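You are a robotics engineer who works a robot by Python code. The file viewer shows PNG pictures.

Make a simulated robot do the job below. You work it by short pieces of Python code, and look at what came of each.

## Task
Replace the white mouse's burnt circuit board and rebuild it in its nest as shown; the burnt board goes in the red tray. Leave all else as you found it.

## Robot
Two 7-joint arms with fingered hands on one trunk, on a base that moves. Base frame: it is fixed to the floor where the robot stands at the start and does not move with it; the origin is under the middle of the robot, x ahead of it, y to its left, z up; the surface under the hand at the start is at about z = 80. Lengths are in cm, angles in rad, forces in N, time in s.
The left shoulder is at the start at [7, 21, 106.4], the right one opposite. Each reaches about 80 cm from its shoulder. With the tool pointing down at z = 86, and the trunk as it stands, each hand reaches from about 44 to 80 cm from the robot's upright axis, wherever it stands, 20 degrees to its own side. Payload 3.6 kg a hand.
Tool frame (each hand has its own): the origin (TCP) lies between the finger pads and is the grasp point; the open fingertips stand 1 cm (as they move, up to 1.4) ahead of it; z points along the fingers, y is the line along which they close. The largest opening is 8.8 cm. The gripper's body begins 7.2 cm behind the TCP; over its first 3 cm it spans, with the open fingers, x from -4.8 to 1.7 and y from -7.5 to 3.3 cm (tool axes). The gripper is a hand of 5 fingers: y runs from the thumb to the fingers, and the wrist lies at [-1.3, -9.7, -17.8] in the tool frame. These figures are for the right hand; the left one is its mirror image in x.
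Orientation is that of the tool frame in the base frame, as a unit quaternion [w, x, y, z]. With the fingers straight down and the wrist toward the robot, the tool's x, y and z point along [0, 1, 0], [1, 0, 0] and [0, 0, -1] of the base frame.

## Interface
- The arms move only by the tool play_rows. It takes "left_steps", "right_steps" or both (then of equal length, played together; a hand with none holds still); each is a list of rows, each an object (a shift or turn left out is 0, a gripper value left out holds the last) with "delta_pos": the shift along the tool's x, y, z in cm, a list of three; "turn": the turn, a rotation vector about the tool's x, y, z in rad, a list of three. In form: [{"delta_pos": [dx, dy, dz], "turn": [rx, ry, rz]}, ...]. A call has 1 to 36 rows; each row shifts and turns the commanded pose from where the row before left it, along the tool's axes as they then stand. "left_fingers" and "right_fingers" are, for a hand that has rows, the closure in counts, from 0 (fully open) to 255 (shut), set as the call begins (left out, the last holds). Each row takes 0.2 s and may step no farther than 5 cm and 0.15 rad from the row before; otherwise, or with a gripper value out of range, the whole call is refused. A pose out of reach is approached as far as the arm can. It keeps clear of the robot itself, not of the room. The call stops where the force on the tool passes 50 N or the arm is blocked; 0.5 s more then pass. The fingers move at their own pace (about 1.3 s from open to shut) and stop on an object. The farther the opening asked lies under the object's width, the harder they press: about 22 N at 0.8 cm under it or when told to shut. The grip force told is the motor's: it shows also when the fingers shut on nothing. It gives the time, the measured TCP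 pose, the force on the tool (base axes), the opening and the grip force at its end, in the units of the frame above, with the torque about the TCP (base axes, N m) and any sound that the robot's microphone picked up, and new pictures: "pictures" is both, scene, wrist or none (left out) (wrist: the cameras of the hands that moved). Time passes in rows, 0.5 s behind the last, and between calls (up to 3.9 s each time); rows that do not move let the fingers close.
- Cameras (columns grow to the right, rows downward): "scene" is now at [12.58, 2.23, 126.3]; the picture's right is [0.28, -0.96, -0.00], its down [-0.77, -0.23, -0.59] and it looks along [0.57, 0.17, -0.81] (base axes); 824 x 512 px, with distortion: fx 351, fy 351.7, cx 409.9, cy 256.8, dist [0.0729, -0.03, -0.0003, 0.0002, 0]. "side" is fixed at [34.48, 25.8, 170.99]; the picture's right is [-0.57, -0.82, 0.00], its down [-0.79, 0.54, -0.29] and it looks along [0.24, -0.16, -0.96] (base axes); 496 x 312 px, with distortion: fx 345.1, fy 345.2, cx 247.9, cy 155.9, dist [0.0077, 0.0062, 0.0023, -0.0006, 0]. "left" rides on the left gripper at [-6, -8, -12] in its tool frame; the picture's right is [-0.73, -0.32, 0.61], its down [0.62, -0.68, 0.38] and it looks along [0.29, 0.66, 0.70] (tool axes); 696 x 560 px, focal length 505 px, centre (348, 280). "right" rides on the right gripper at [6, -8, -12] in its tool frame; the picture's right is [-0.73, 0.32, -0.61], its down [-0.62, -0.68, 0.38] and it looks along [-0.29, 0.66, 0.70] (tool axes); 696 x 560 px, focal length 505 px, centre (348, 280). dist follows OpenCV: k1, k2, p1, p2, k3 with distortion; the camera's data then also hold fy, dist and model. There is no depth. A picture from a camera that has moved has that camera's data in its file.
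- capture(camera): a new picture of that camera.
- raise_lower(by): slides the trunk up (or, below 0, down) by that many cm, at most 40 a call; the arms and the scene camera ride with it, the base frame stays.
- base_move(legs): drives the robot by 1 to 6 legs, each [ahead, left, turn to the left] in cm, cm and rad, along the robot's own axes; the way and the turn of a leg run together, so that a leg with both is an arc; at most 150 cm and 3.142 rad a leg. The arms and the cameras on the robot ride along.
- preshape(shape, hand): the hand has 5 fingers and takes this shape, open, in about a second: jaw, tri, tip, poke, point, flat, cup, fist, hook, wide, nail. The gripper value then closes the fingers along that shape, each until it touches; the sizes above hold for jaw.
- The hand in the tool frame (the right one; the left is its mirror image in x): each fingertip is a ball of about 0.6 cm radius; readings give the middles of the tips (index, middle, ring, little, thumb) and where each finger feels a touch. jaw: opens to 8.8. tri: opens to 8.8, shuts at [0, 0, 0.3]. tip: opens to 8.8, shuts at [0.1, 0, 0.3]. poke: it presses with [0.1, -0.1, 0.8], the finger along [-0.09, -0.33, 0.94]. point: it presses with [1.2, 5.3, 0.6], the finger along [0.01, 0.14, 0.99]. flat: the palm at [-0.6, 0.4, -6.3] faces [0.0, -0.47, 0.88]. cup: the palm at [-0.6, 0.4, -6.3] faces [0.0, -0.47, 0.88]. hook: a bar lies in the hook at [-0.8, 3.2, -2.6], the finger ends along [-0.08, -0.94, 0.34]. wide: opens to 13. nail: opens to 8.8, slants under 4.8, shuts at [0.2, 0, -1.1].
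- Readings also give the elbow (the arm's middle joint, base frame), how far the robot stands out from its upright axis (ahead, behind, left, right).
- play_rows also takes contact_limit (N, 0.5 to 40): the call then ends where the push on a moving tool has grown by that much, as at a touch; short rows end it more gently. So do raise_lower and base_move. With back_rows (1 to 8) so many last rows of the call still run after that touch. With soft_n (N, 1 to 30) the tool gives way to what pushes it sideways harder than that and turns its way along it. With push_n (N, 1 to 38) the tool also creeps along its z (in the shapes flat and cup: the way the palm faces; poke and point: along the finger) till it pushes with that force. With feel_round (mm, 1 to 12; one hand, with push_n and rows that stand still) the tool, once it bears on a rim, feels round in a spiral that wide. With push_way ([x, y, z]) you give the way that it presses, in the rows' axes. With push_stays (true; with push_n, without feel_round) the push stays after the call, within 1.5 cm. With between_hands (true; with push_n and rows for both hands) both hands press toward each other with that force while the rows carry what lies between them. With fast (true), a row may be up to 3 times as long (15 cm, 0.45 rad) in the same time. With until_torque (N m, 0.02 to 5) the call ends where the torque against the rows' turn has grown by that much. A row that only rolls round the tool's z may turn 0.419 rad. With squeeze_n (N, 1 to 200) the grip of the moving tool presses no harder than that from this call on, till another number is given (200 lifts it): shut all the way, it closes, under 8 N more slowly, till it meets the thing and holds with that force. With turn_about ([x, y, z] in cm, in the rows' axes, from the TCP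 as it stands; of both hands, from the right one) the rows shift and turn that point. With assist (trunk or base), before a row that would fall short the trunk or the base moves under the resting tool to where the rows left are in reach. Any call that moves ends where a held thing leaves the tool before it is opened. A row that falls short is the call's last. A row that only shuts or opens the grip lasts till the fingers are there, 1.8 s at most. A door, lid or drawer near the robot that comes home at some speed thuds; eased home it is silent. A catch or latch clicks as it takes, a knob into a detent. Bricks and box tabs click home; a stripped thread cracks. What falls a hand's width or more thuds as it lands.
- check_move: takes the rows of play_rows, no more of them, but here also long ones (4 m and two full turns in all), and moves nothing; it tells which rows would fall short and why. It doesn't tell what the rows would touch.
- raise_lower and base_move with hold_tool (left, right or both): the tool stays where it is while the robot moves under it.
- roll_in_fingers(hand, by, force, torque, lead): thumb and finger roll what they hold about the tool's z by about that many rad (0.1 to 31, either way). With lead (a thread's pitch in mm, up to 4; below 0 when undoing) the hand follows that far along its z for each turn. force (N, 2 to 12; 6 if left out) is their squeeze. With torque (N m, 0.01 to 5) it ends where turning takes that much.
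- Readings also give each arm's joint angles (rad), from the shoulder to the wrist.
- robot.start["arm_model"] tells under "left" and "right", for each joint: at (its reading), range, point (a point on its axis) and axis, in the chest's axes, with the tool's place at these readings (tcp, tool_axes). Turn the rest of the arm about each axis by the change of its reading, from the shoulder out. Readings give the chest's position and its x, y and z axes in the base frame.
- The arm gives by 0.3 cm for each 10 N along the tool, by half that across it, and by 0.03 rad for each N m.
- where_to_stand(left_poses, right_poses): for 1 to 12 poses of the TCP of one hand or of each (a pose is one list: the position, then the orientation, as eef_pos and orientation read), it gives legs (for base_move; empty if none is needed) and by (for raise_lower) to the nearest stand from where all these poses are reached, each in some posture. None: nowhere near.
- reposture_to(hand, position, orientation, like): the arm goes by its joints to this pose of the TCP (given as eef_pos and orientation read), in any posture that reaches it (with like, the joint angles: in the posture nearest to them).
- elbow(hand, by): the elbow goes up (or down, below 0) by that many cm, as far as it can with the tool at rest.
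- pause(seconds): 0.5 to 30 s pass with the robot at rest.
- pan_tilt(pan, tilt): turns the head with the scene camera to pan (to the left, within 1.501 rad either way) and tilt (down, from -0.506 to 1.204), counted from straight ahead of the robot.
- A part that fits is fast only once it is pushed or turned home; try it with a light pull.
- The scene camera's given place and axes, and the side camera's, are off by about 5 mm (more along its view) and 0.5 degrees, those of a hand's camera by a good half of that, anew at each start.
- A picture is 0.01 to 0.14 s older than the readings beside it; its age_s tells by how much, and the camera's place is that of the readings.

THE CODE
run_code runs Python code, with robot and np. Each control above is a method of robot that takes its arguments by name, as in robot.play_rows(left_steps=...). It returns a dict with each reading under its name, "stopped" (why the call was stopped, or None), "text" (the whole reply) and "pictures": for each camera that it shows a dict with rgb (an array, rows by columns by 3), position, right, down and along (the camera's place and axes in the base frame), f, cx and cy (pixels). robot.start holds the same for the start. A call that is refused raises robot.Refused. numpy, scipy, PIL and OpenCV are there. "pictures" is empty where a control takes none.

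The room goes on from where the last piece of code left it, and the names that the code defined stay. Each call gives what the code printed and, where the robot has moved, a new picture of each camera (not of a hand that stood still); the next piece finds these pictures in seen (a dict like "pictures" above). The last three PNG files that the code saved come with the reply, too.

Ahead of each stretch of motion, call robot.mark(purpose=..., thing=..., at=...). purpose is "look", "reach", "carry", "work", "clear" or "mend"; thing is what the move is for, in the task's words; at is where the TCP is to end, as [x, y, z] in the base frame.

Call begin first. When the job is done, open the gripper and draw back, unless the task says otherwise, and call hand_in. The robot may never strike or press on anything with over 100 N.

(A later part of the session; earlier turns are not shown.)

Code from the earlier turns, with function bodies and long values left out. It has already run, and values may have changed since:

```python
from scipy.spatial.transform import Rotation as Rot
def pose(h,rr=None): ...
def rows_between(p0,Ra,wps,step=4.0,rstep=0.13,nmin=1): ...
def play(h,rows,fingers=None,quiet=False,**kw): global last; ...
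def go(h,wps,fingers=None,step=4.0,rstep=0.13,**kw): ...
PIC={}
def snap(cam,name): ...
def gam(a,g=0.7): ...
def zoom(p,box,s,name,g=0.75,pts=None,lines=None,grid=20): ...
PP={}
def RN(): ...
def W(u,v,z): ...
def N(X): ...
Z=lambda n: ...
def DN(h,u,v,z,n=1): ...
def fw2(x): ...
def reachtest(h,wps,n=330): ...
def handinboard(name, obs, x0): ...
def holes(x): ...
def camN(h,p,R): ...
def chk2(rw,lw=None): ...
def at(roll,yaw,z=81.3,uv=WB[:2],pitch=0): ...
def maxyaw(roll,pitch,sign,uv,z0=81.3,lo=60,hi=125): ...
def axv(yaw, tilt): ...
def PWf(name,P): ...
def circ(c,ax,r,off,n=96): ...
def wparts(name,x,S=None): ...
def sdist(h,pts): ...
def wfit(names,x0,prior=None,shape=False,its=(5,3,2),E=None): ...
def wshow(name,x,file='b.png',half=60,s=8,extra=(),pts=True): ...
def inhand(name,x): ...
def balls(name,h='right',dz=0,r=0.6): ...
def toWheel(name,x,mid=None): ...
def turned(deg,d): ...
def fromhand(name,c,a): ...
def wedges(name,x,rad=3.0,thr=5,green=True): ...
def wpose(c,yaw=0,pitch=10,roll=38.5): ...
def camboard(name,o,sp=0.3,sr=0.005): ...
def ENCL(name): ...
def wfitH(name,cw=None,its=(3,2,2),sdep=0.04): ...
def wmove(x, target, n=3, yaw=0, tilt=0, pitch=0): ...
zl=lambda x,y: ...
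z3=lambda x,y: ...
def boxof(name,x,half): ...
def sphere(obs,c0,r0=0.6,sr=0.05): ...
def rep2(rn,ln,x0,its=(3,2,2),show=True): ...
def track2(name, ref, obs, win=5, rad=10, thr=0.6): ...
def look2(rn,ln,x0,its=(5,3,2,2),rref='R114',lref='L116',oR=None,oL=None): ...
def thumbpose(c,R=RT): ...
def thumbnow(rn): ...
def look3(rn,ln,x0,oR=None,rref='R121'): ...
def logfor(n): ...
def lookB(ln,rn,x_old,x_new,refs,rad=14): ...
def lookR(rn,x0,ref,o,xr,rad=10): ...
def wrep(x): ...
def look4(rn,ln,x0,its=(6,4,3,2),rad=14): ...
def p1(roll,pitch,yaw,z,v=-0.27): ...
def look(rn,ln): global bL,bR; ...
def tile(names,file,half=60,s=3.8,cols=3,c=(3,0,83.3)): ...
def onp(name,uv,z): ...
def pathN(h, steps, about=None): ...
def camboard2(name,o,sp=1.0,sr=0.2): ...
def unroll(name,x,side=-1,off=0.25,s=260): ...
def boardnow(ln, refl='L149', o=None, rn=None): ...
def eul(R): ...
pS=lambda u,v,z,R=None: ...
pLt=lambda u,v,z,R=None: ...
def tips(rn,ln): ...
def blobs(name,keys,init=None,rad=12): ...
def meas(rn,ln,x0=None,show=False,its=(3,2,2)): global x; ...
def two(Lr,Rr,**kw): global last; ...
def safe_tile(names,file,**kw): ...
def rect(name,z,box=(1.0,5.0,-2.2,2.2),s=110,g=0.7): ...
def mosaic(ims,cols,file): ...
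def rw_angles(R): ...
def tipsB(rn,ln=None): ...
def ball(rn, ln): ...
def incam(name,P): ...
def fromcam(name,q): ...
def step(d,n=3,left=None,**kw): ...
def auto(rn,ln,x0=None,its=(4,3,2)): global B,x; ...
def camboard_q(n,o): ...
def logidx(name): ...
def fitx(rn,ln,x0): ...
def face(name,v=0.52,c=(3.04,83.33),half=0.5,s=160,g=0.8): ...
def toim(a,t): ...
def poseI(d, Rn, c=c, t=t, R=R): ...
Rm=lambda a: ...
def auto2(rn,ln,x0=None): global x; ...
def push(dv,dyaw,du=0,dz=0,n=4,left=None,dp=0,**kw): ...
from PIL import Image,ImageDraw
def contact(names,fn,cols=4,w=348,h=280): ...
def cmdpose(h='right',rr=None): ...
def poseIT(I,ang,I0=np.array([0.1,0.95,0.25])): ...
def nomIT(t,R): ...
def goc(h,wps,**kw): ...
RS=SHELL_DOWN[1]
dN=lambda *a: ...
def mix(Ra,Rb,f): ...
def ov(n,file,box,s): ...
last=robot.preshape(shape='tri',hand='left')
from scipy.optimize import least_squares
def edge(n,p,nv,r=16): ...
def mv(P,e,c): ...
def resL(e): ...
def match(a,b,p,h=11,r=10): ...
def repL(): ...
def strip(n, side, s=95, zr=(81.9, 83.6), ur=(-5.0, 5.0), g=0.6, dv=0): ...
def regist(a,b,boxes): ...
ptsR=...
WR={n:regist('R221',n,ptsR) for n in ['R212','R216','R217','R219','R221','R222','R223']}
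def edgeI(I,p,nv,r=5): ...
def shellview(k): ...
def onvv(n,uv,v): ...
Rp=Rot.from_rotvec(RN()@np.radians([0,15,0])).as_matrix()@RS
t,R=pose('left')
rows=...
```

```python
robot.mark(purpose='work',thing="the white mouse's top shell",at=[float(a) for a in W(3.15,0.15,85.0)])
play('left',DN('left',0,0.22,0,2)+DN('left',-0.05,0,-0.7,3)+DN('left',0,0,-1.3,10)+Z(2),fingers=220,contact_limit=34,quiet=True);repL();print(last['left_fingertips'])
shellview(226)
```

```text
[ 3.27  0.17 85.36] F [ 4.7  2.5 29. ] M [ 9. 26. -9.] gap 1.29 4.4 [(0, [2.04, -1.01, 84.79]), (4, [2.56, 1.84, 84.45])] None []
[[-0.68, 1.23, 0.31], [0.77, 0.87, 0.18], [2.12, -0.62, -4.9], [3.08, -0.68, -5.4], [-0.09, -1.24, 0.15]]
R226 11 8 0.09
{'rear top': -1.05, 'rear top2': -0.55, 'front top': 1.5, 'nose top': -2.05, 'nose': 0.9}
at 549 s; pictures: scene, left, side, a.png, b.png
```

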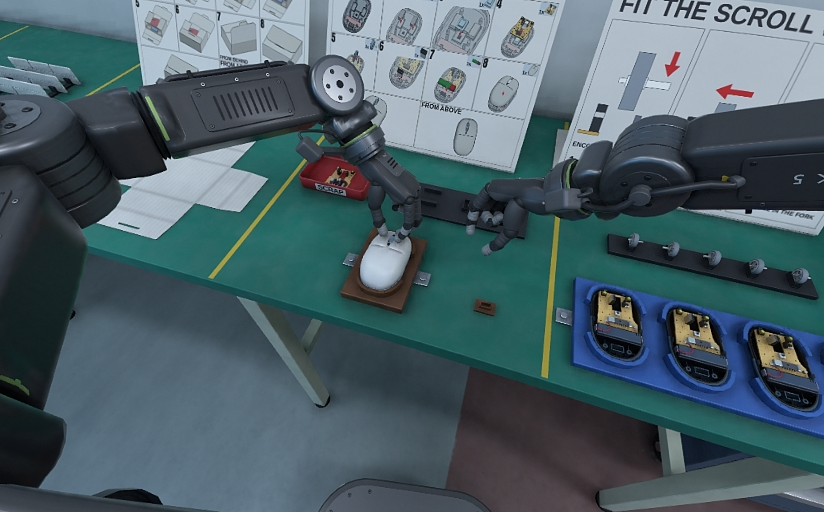

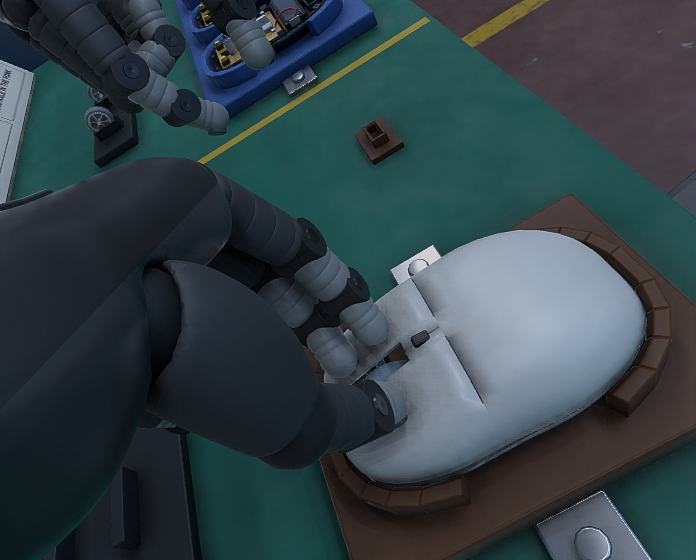

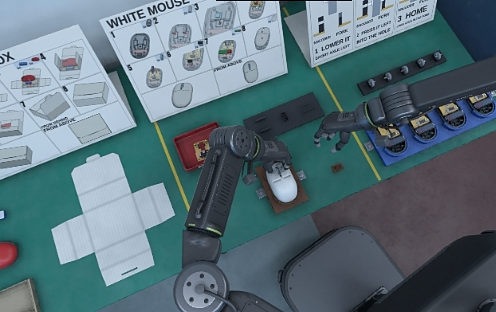

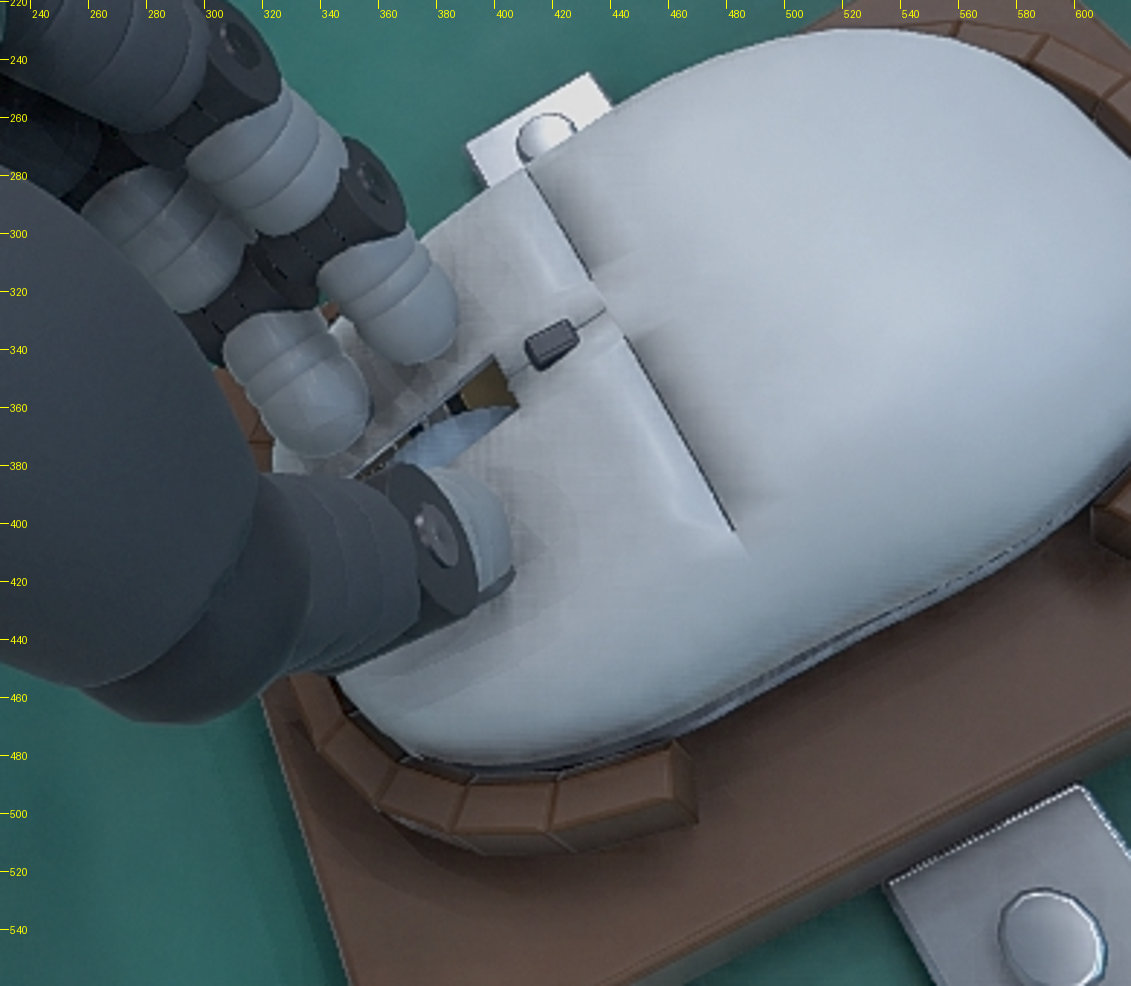

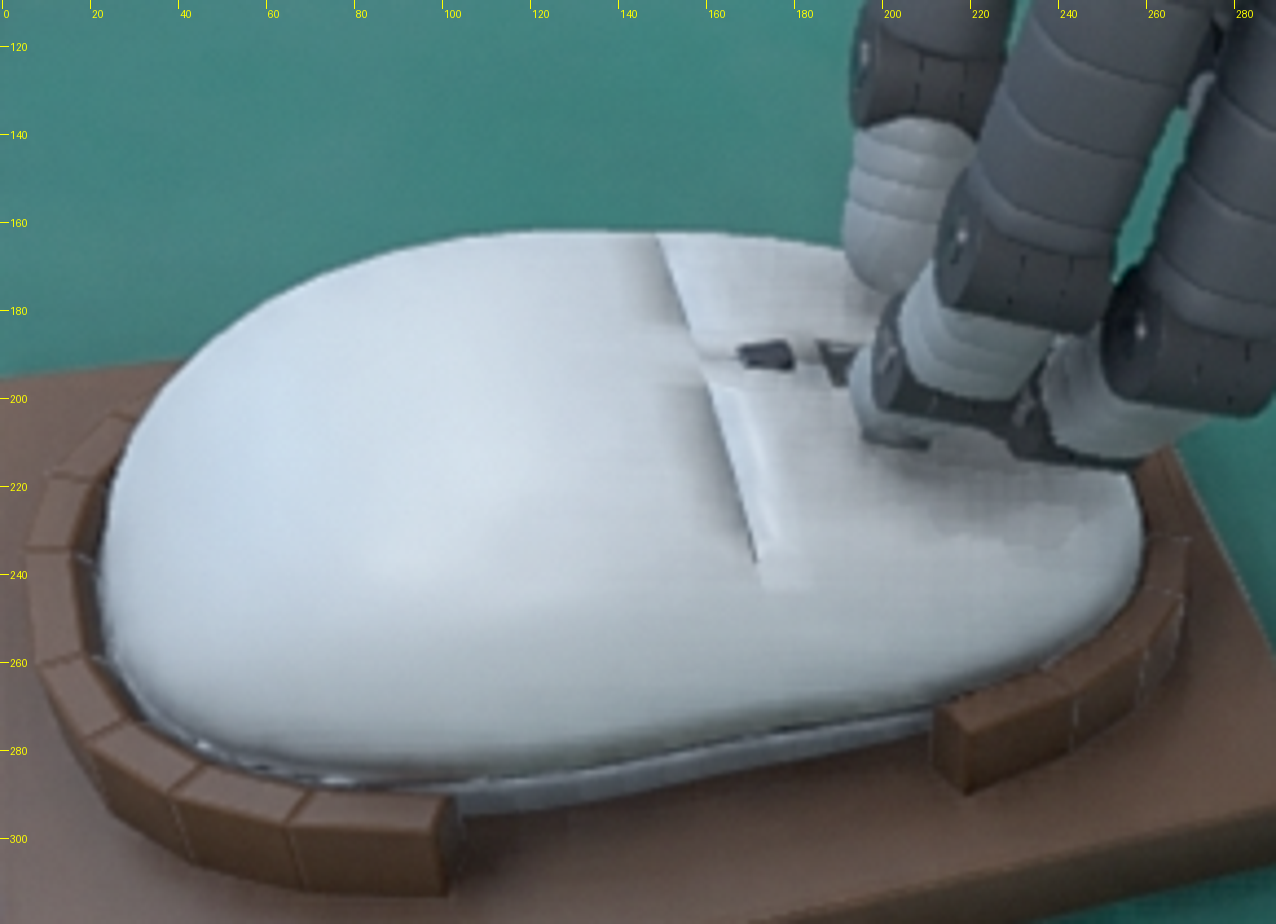

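```python
def cr(n,box,s,g=0.6):
    im=Image.fromarray(gam(PIC[n]['rgb'],g)).crop(box).resize((int((box[2]-box[0])*s),int((box[3]-box[1])*s)),Image.BICUBIC);ImageDraw.Draw(im).text((3,3),n,fill=(255,0,0));return im
mosaic([cr('L3',(230,480,380,560),4.6),cr('L5',(230,480,380,560),4.6),cr('L15',(235,480,385,560),4.6),cr('L216',(240,475,390,555),4.6),cr('L217',(238,475,388,555),4.6),cr('L14',(235,480,385,560),4.6)],2,'a.png')
for n in ['R2','R6','R7','R8','R9','R10','R11','R16','R17','R18']: print(n,logidx(n),N(PIC[n]['position']).round(1))
mosaic([cr('R2',(215,225,335,345),5.5,0.8),cr('R18',(200,225,320,345),5.5,0.8)],2,'b.png')
mosaic([cr('L1',(400,255,490,345),7.5,0.8),cr('L225',(345,340,445,440),6.75,0.8),cr('L226',(340,320,440,420),6.75,0.8),cr('L212',(335,400,425,490),7.5,0.8)],2,'c.png')
```

```text
R2 (11, np.float64(0.0)) [ -5.1 -15.   95.4]
R6 (16, np.float64(0.0)) [ -4.9 -13.7  94.4]
R7 (18, np.float64(0.0)) [ -5.  -13.7  94.4]
R8 (19, np.float64(0.0)) [ -4.9 -13.7  94.4]
R9 (20, np.float64(0.0)) [ -4.9 -13.7  94.4]
R10 (24, np.float64(0.0)) [ -4.9 -13.7  94.4]
R11 (25, np.float64(0.0)) [ -4.9 -13.7  94.4]
R16 (30, np.float64(0.0)) [ -5.3 -13.   94.4]
R17 (31, np.float64(0.0)) [ -5.3 -13.   94.4]
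R18 (33, np.float64(0.0)) [ -5.1 -15.6  95.5]
at 549 s; pictures: a.png, b.png, c.png
```

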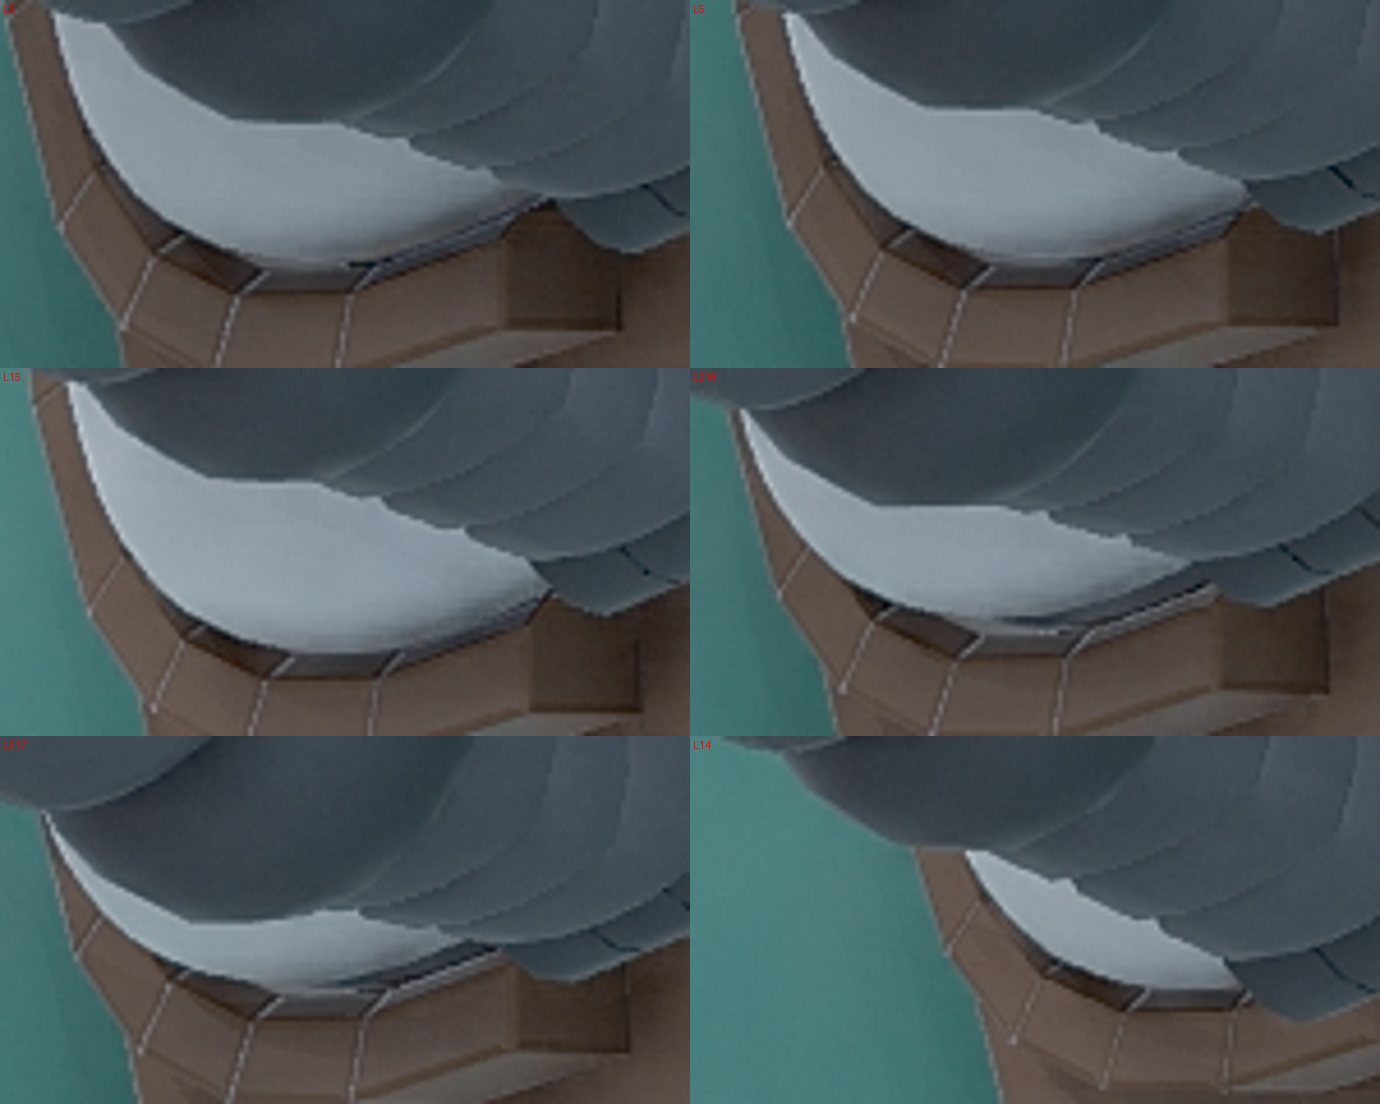

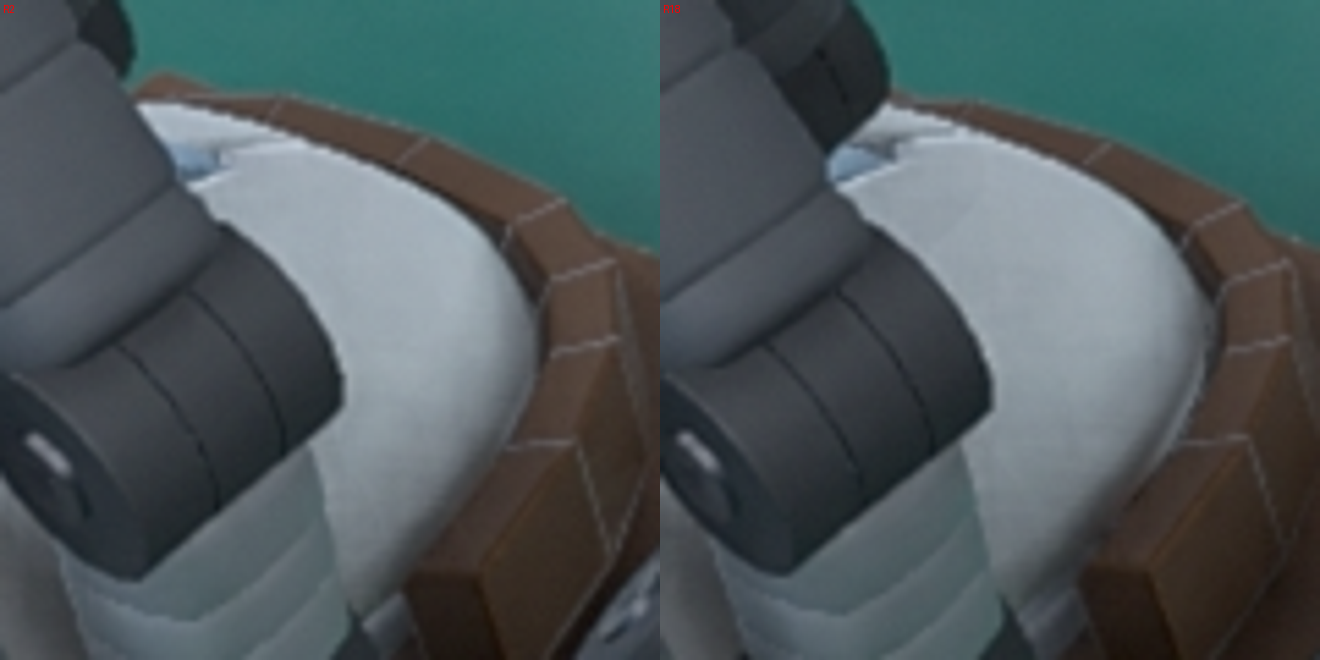

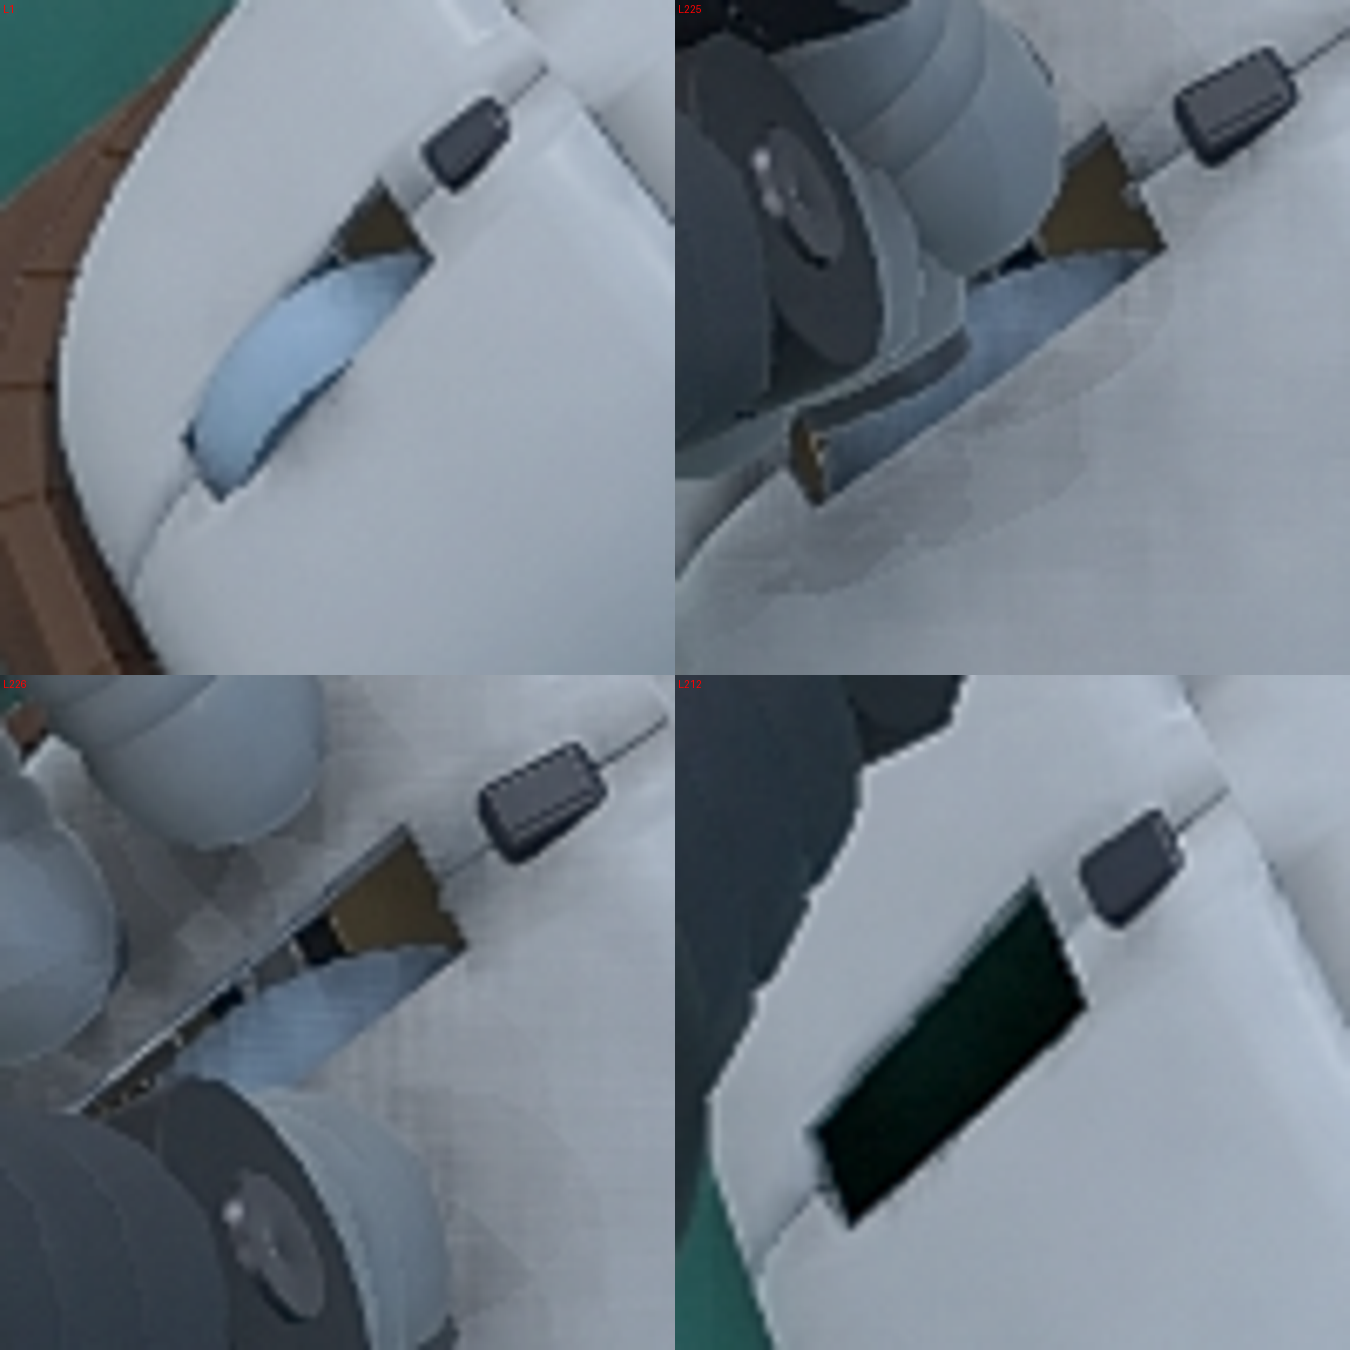

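```python
robot.mark(purpose='mend',thing="the white mouse's top shell",at=[float(a) for a in pose('left')[0]+dN(0,0.3,0)])
play('left',DN('left',0.05,0.1,0.7,3)+DN('left',0,0.5,0,5)+Z(2),quiet=True);repL();print(last['left_fingertips'])
shellview(227)
mosaic([cr('L226',(320,320,520,510),3.4,0.7),cr('L227',(320,320,520,510),3.4,0.7)],2,'c.png')
```

```text
[ 3.35  0.51 85.38] F [ 1.6 -1.1  2.3] M [-1. -0.  3.] gap 1.29 0.0 [(0, [2.09, -0.85, 84.77])] stopped in row 9 (left hand): the held thing left the tool; the commanded pose is now the measured one ['heard: snap']
[[-0.71, 1.27, 0.46], [0.77, 1.21, 0.27], [2.1, -0.57, -4.68], [3.01, -0.71, -5.32], [0.0, -1.27, 0.19]]
R227 10 7 0.09
{'rear top': -0.95, 'rear top2': -1.35, 'front top': -2.05, 'nose top': -3.5, 'nose': -1.55}
at 551 s; pictures: scene, left, side, a.png, b.png, c.png
```

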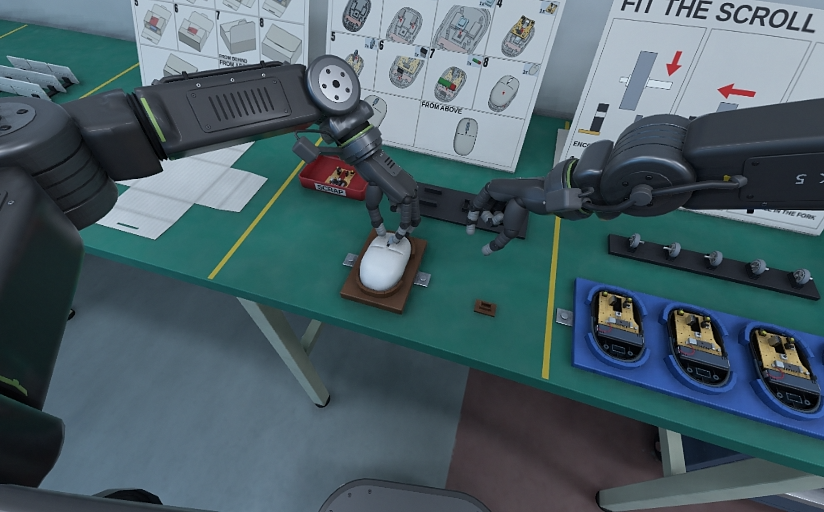

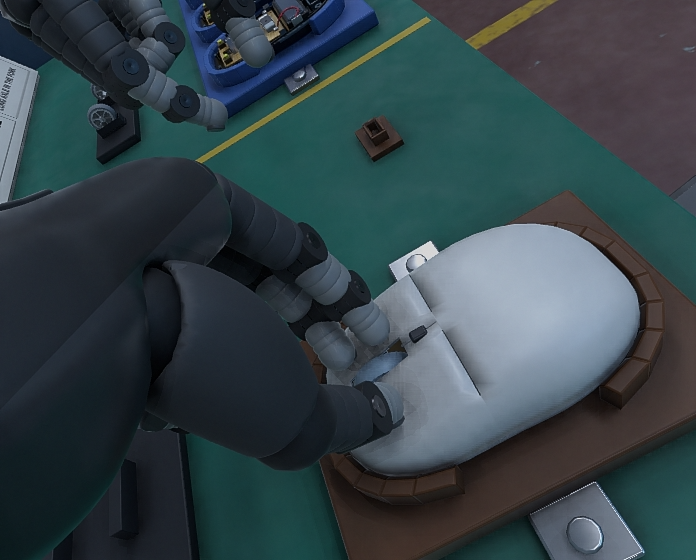

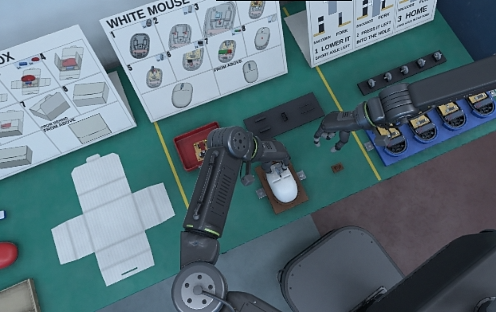

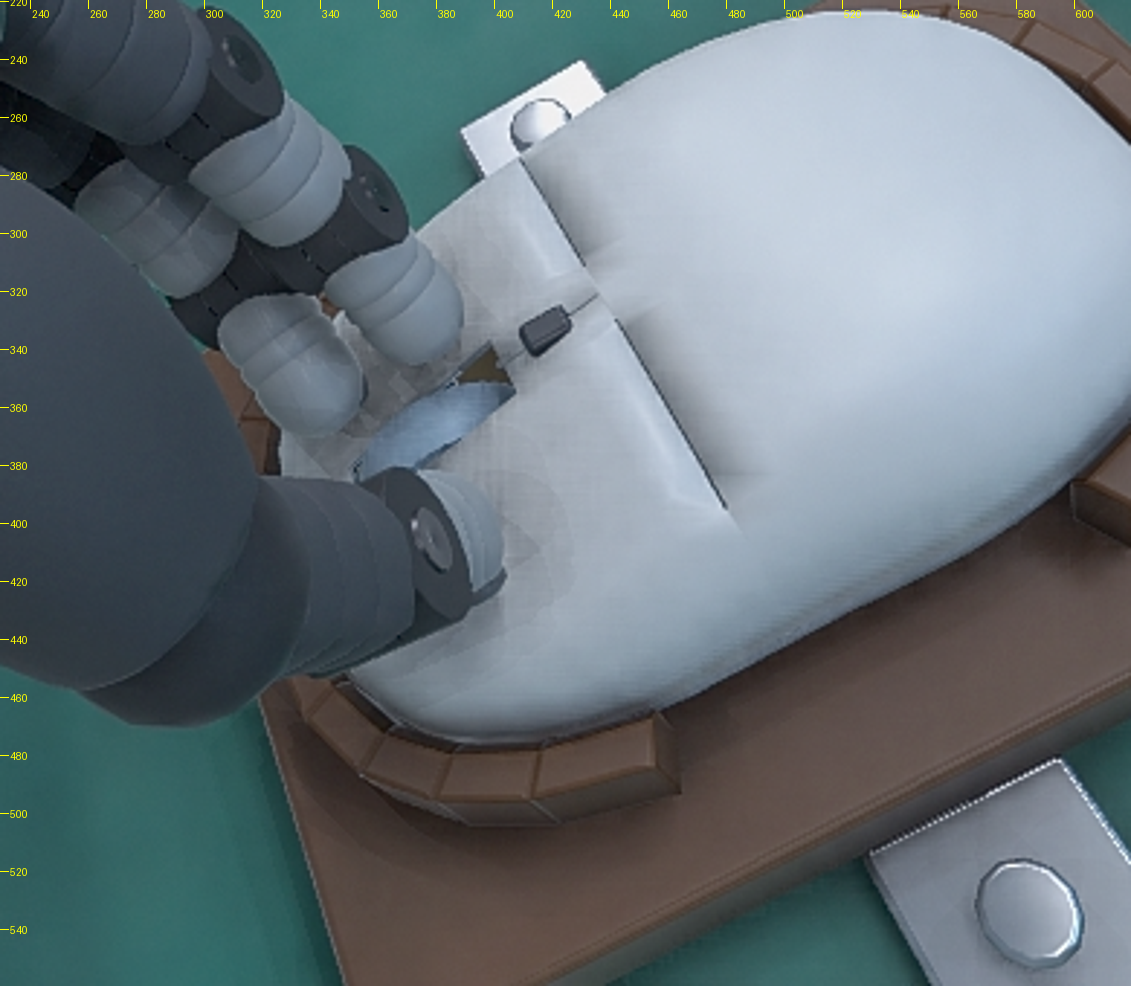

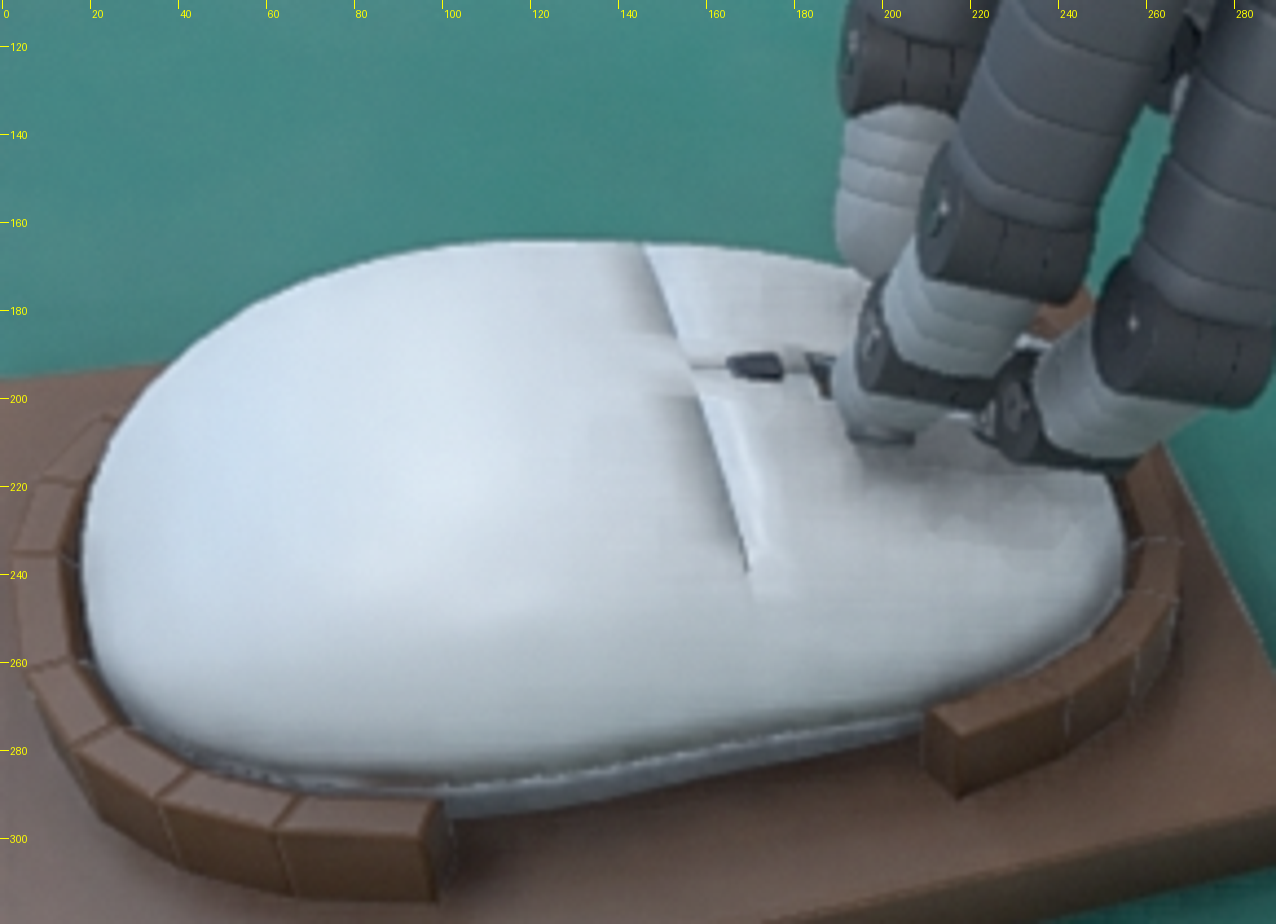

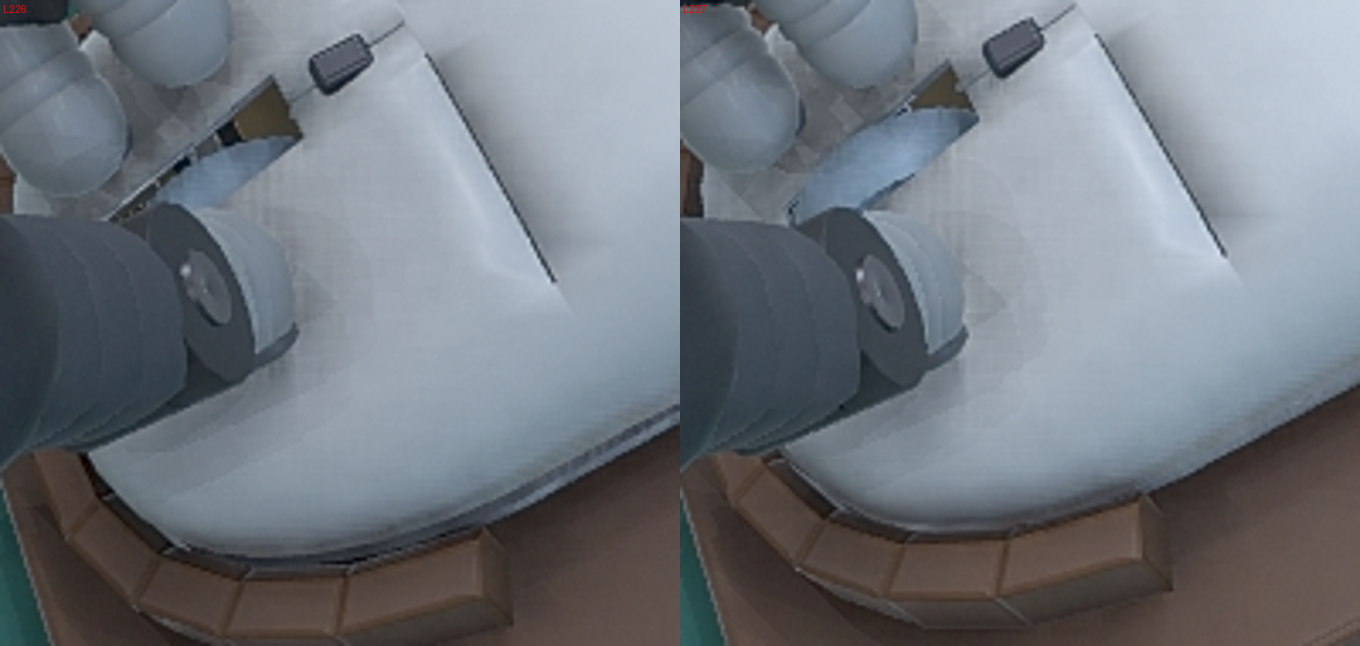

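```python
t,R=pose('left');tg=W(-0.42,0.12,83.62)
robot.mark(purpose='reach',thing="the white mouse's top shell",at=[float(a) for a in tg])
go('left',[(t+dN(0,-0.1,0.9),R,2),(W(1.2,0.15,86.2),mix(R,RS,0.6),3),(W(-0.3,0.12,85.0),RS,2),(tg,RS,3)],fingers=42,quiet=True);repL()
snap('right','R228');snap('left','L228')
robot.mark(purpose='work',thing="the white mouse's top shell",at=[float(a) for a in tg+[0,0,0.45]])
play('left',Z(2),fingers=105,squeeze_n=7,quiet=True);repL()
play('left',DN('left',0,0,0.45,3)+Z(2),quiet=True);repL()
snap('right','R229');snap('left','L229')
mosaic([cr('R228',(0,200,290,320),4.4,0.75),cr('R229',(0,200,290,320),4.4,0.75)],1,'a.png')
zoom(PIC['L229'],(230,220,620,560),2.9,'b.png')
```

```text
[-0.44  0.09 83.53] F [-0.7  0.5  0.7] M [ 3.  3. -1.] gap 7.27 0.0 [] None []
[-0.45  0.1  83.51] F [ 0.3 -0.7 -0. ] M [ 2.  4. -4.] gap 5.77 7.3 [(0, [-1.17, -2.97, 83.22]), (1, [0.25, -3.01, 83.18]), (4, [-0.49, 3.25, 83.25])] None []
[-0.5   0.06 83.8 ] F [-0.5  0.2 -0.7] M [-2.  3. -1.] gap 5.77 7.3 [(0, [-1.15, -3.0, 83.48]), (1, [0.2, -3.03, 83.49]), (4, [-0.55, 3.28, 83.52])] None []
at 557 s; pictures: scene, left, side, a.png, b.png
```

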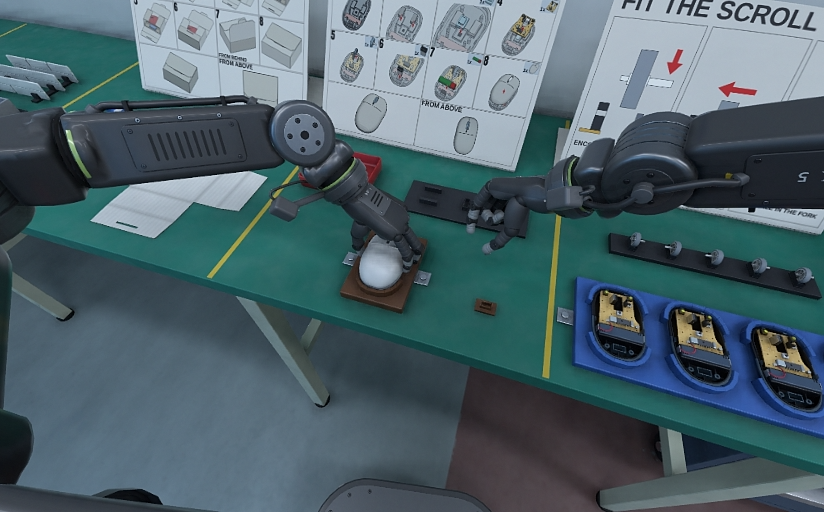

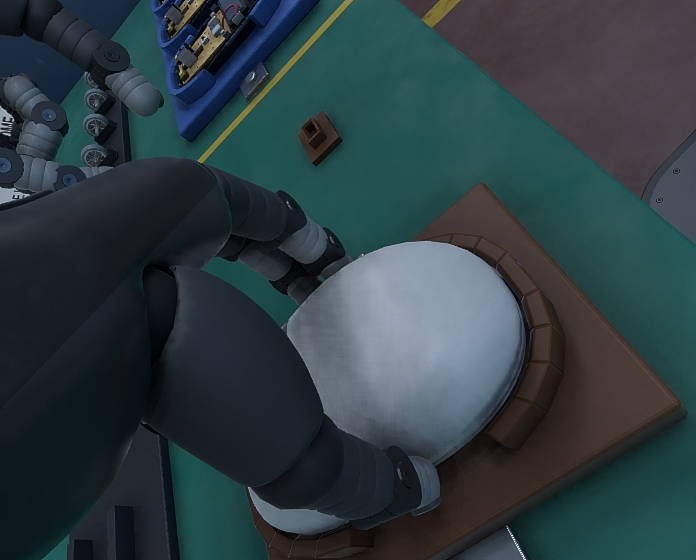

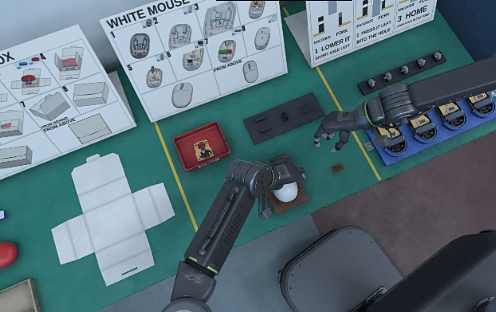

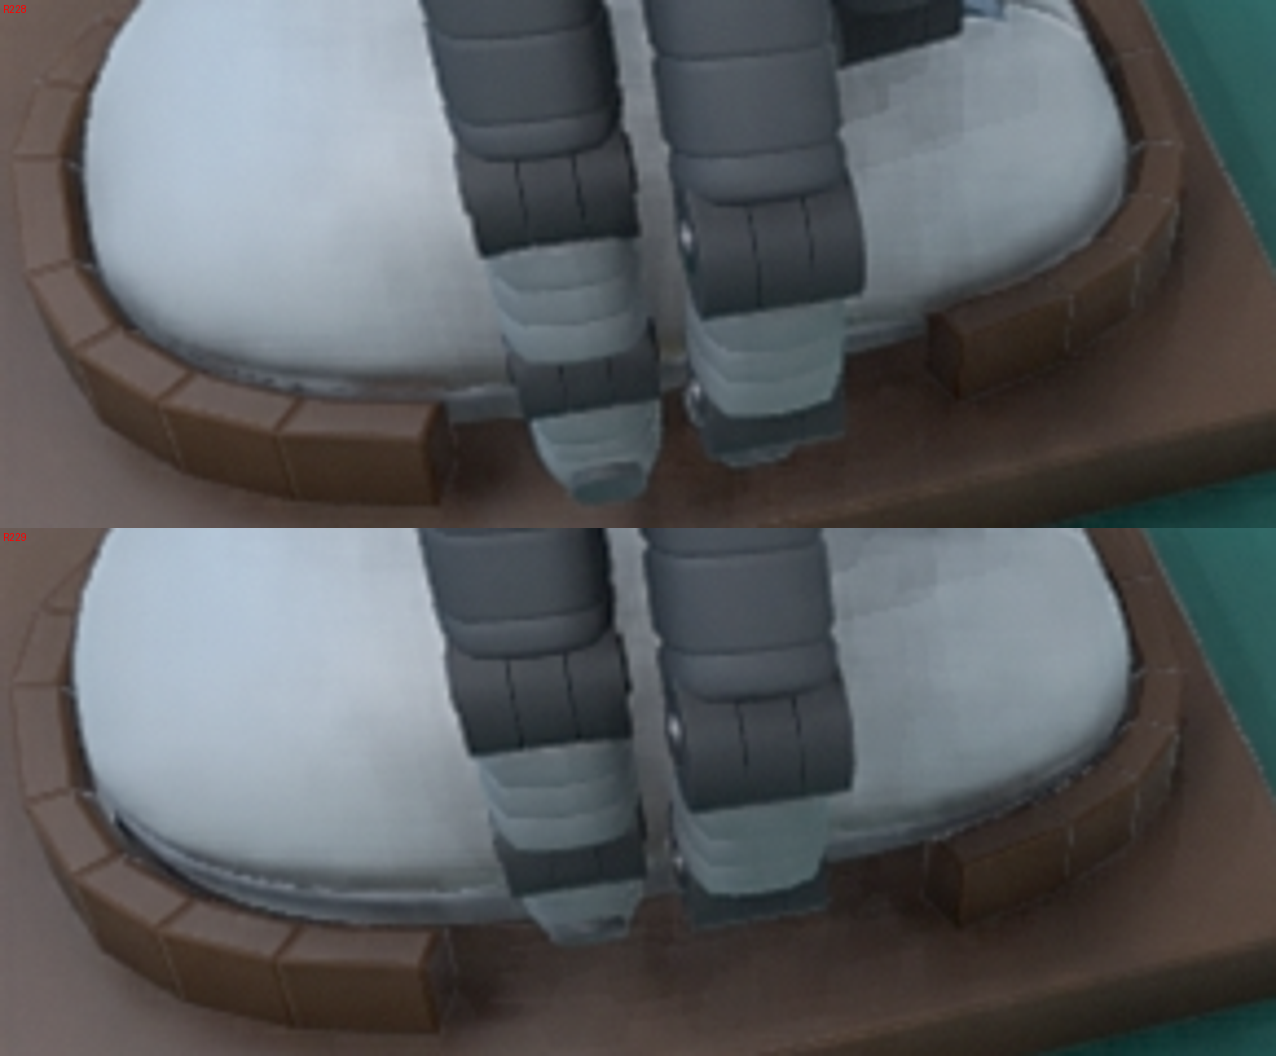

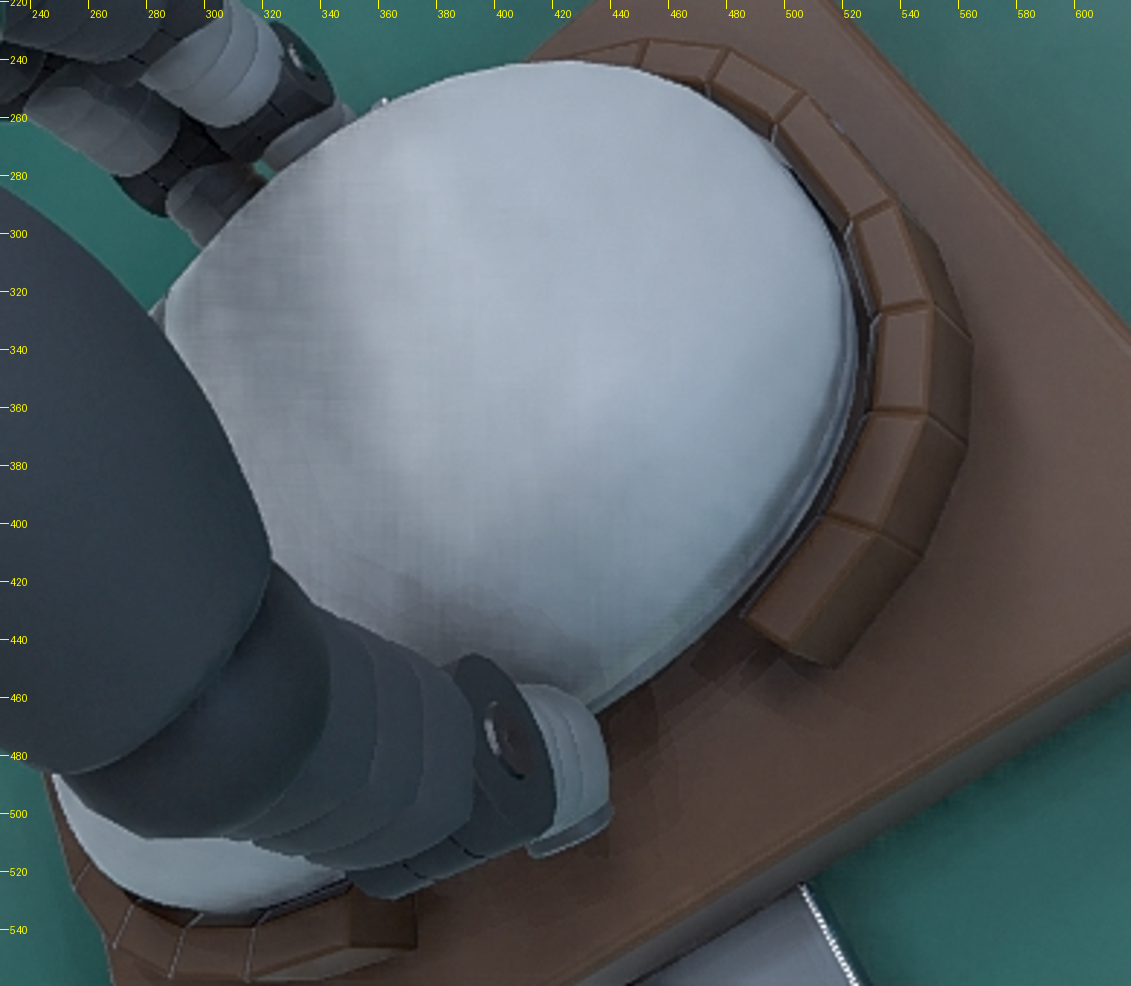

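```python
robot.mark(purpose='carry',thing='the white mouse',at=[float(a) for a in W(-0.45,0.03,83.45)])
play('left',DN('left',0.03,-0.04,-0.48,4),quiet=True);repL()
t,R=pose('left');tr,Rr_=pose('right')
endL=W(4.3,6.5,93.0)
robot.mark(purpose='clear',thing='the white mouse',at=[float(a) for a in endL])
Lrows=Z(2)+rows_between(t,R,[(t+dN(0,0,1.5),R,1),(t+dN(0.3,0.4,4.5),R,2),(endL,R,4)])
Rrows=Z(2)+rows_between(tr,Rr_,[(tr+dN(0,-2.5,4),Rr_,5)])
two(Lrows,Rrows,left_fingers=0,right_fingers=0)
snap('left','L230');snap('right','R230');snap('scene','S22');snap('side','D6')
print(last['left_finger_gap'],last['right_finger_gap'],N(pose('left')[0]).round(1),N(pose('right')[0]).round(1))
mosaic([cr('L1',(370,130,680,430),2.25,0.8),cr('L230',(370,120,680,420),2.25,0.8)],2,'a.png')
zoom(PIC['R230'],(0,90,300,310),4,'b.png')
```

```text
[-0.5   0.07 83.54] F [-2.7 -0.9  0.9] M [-1.  3. -3.] gap 5.77 7.2 [(0, [-1.28, -3.06, 83.27]), (1, [0.24, -2.99, 83.17]), (4, [-0.61, 3.36, 83.24])] None []
F [0.3 0.3 0.2] Mmid [ 0.5 -2.9  1. ] gap 8.05 grip 0.0 I [  6.31 -11.72  92.87] T [ -0.62 -18.62  93.02] | touch [] | L [-0.8  0.3  0.5] [] None
   left []
8.69 8.05 [ 4.4  6.5 92.9] [  3.  -15.2  93.1]
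at 567 s; pictures: scene, right, left, side, a.png, b.png
```

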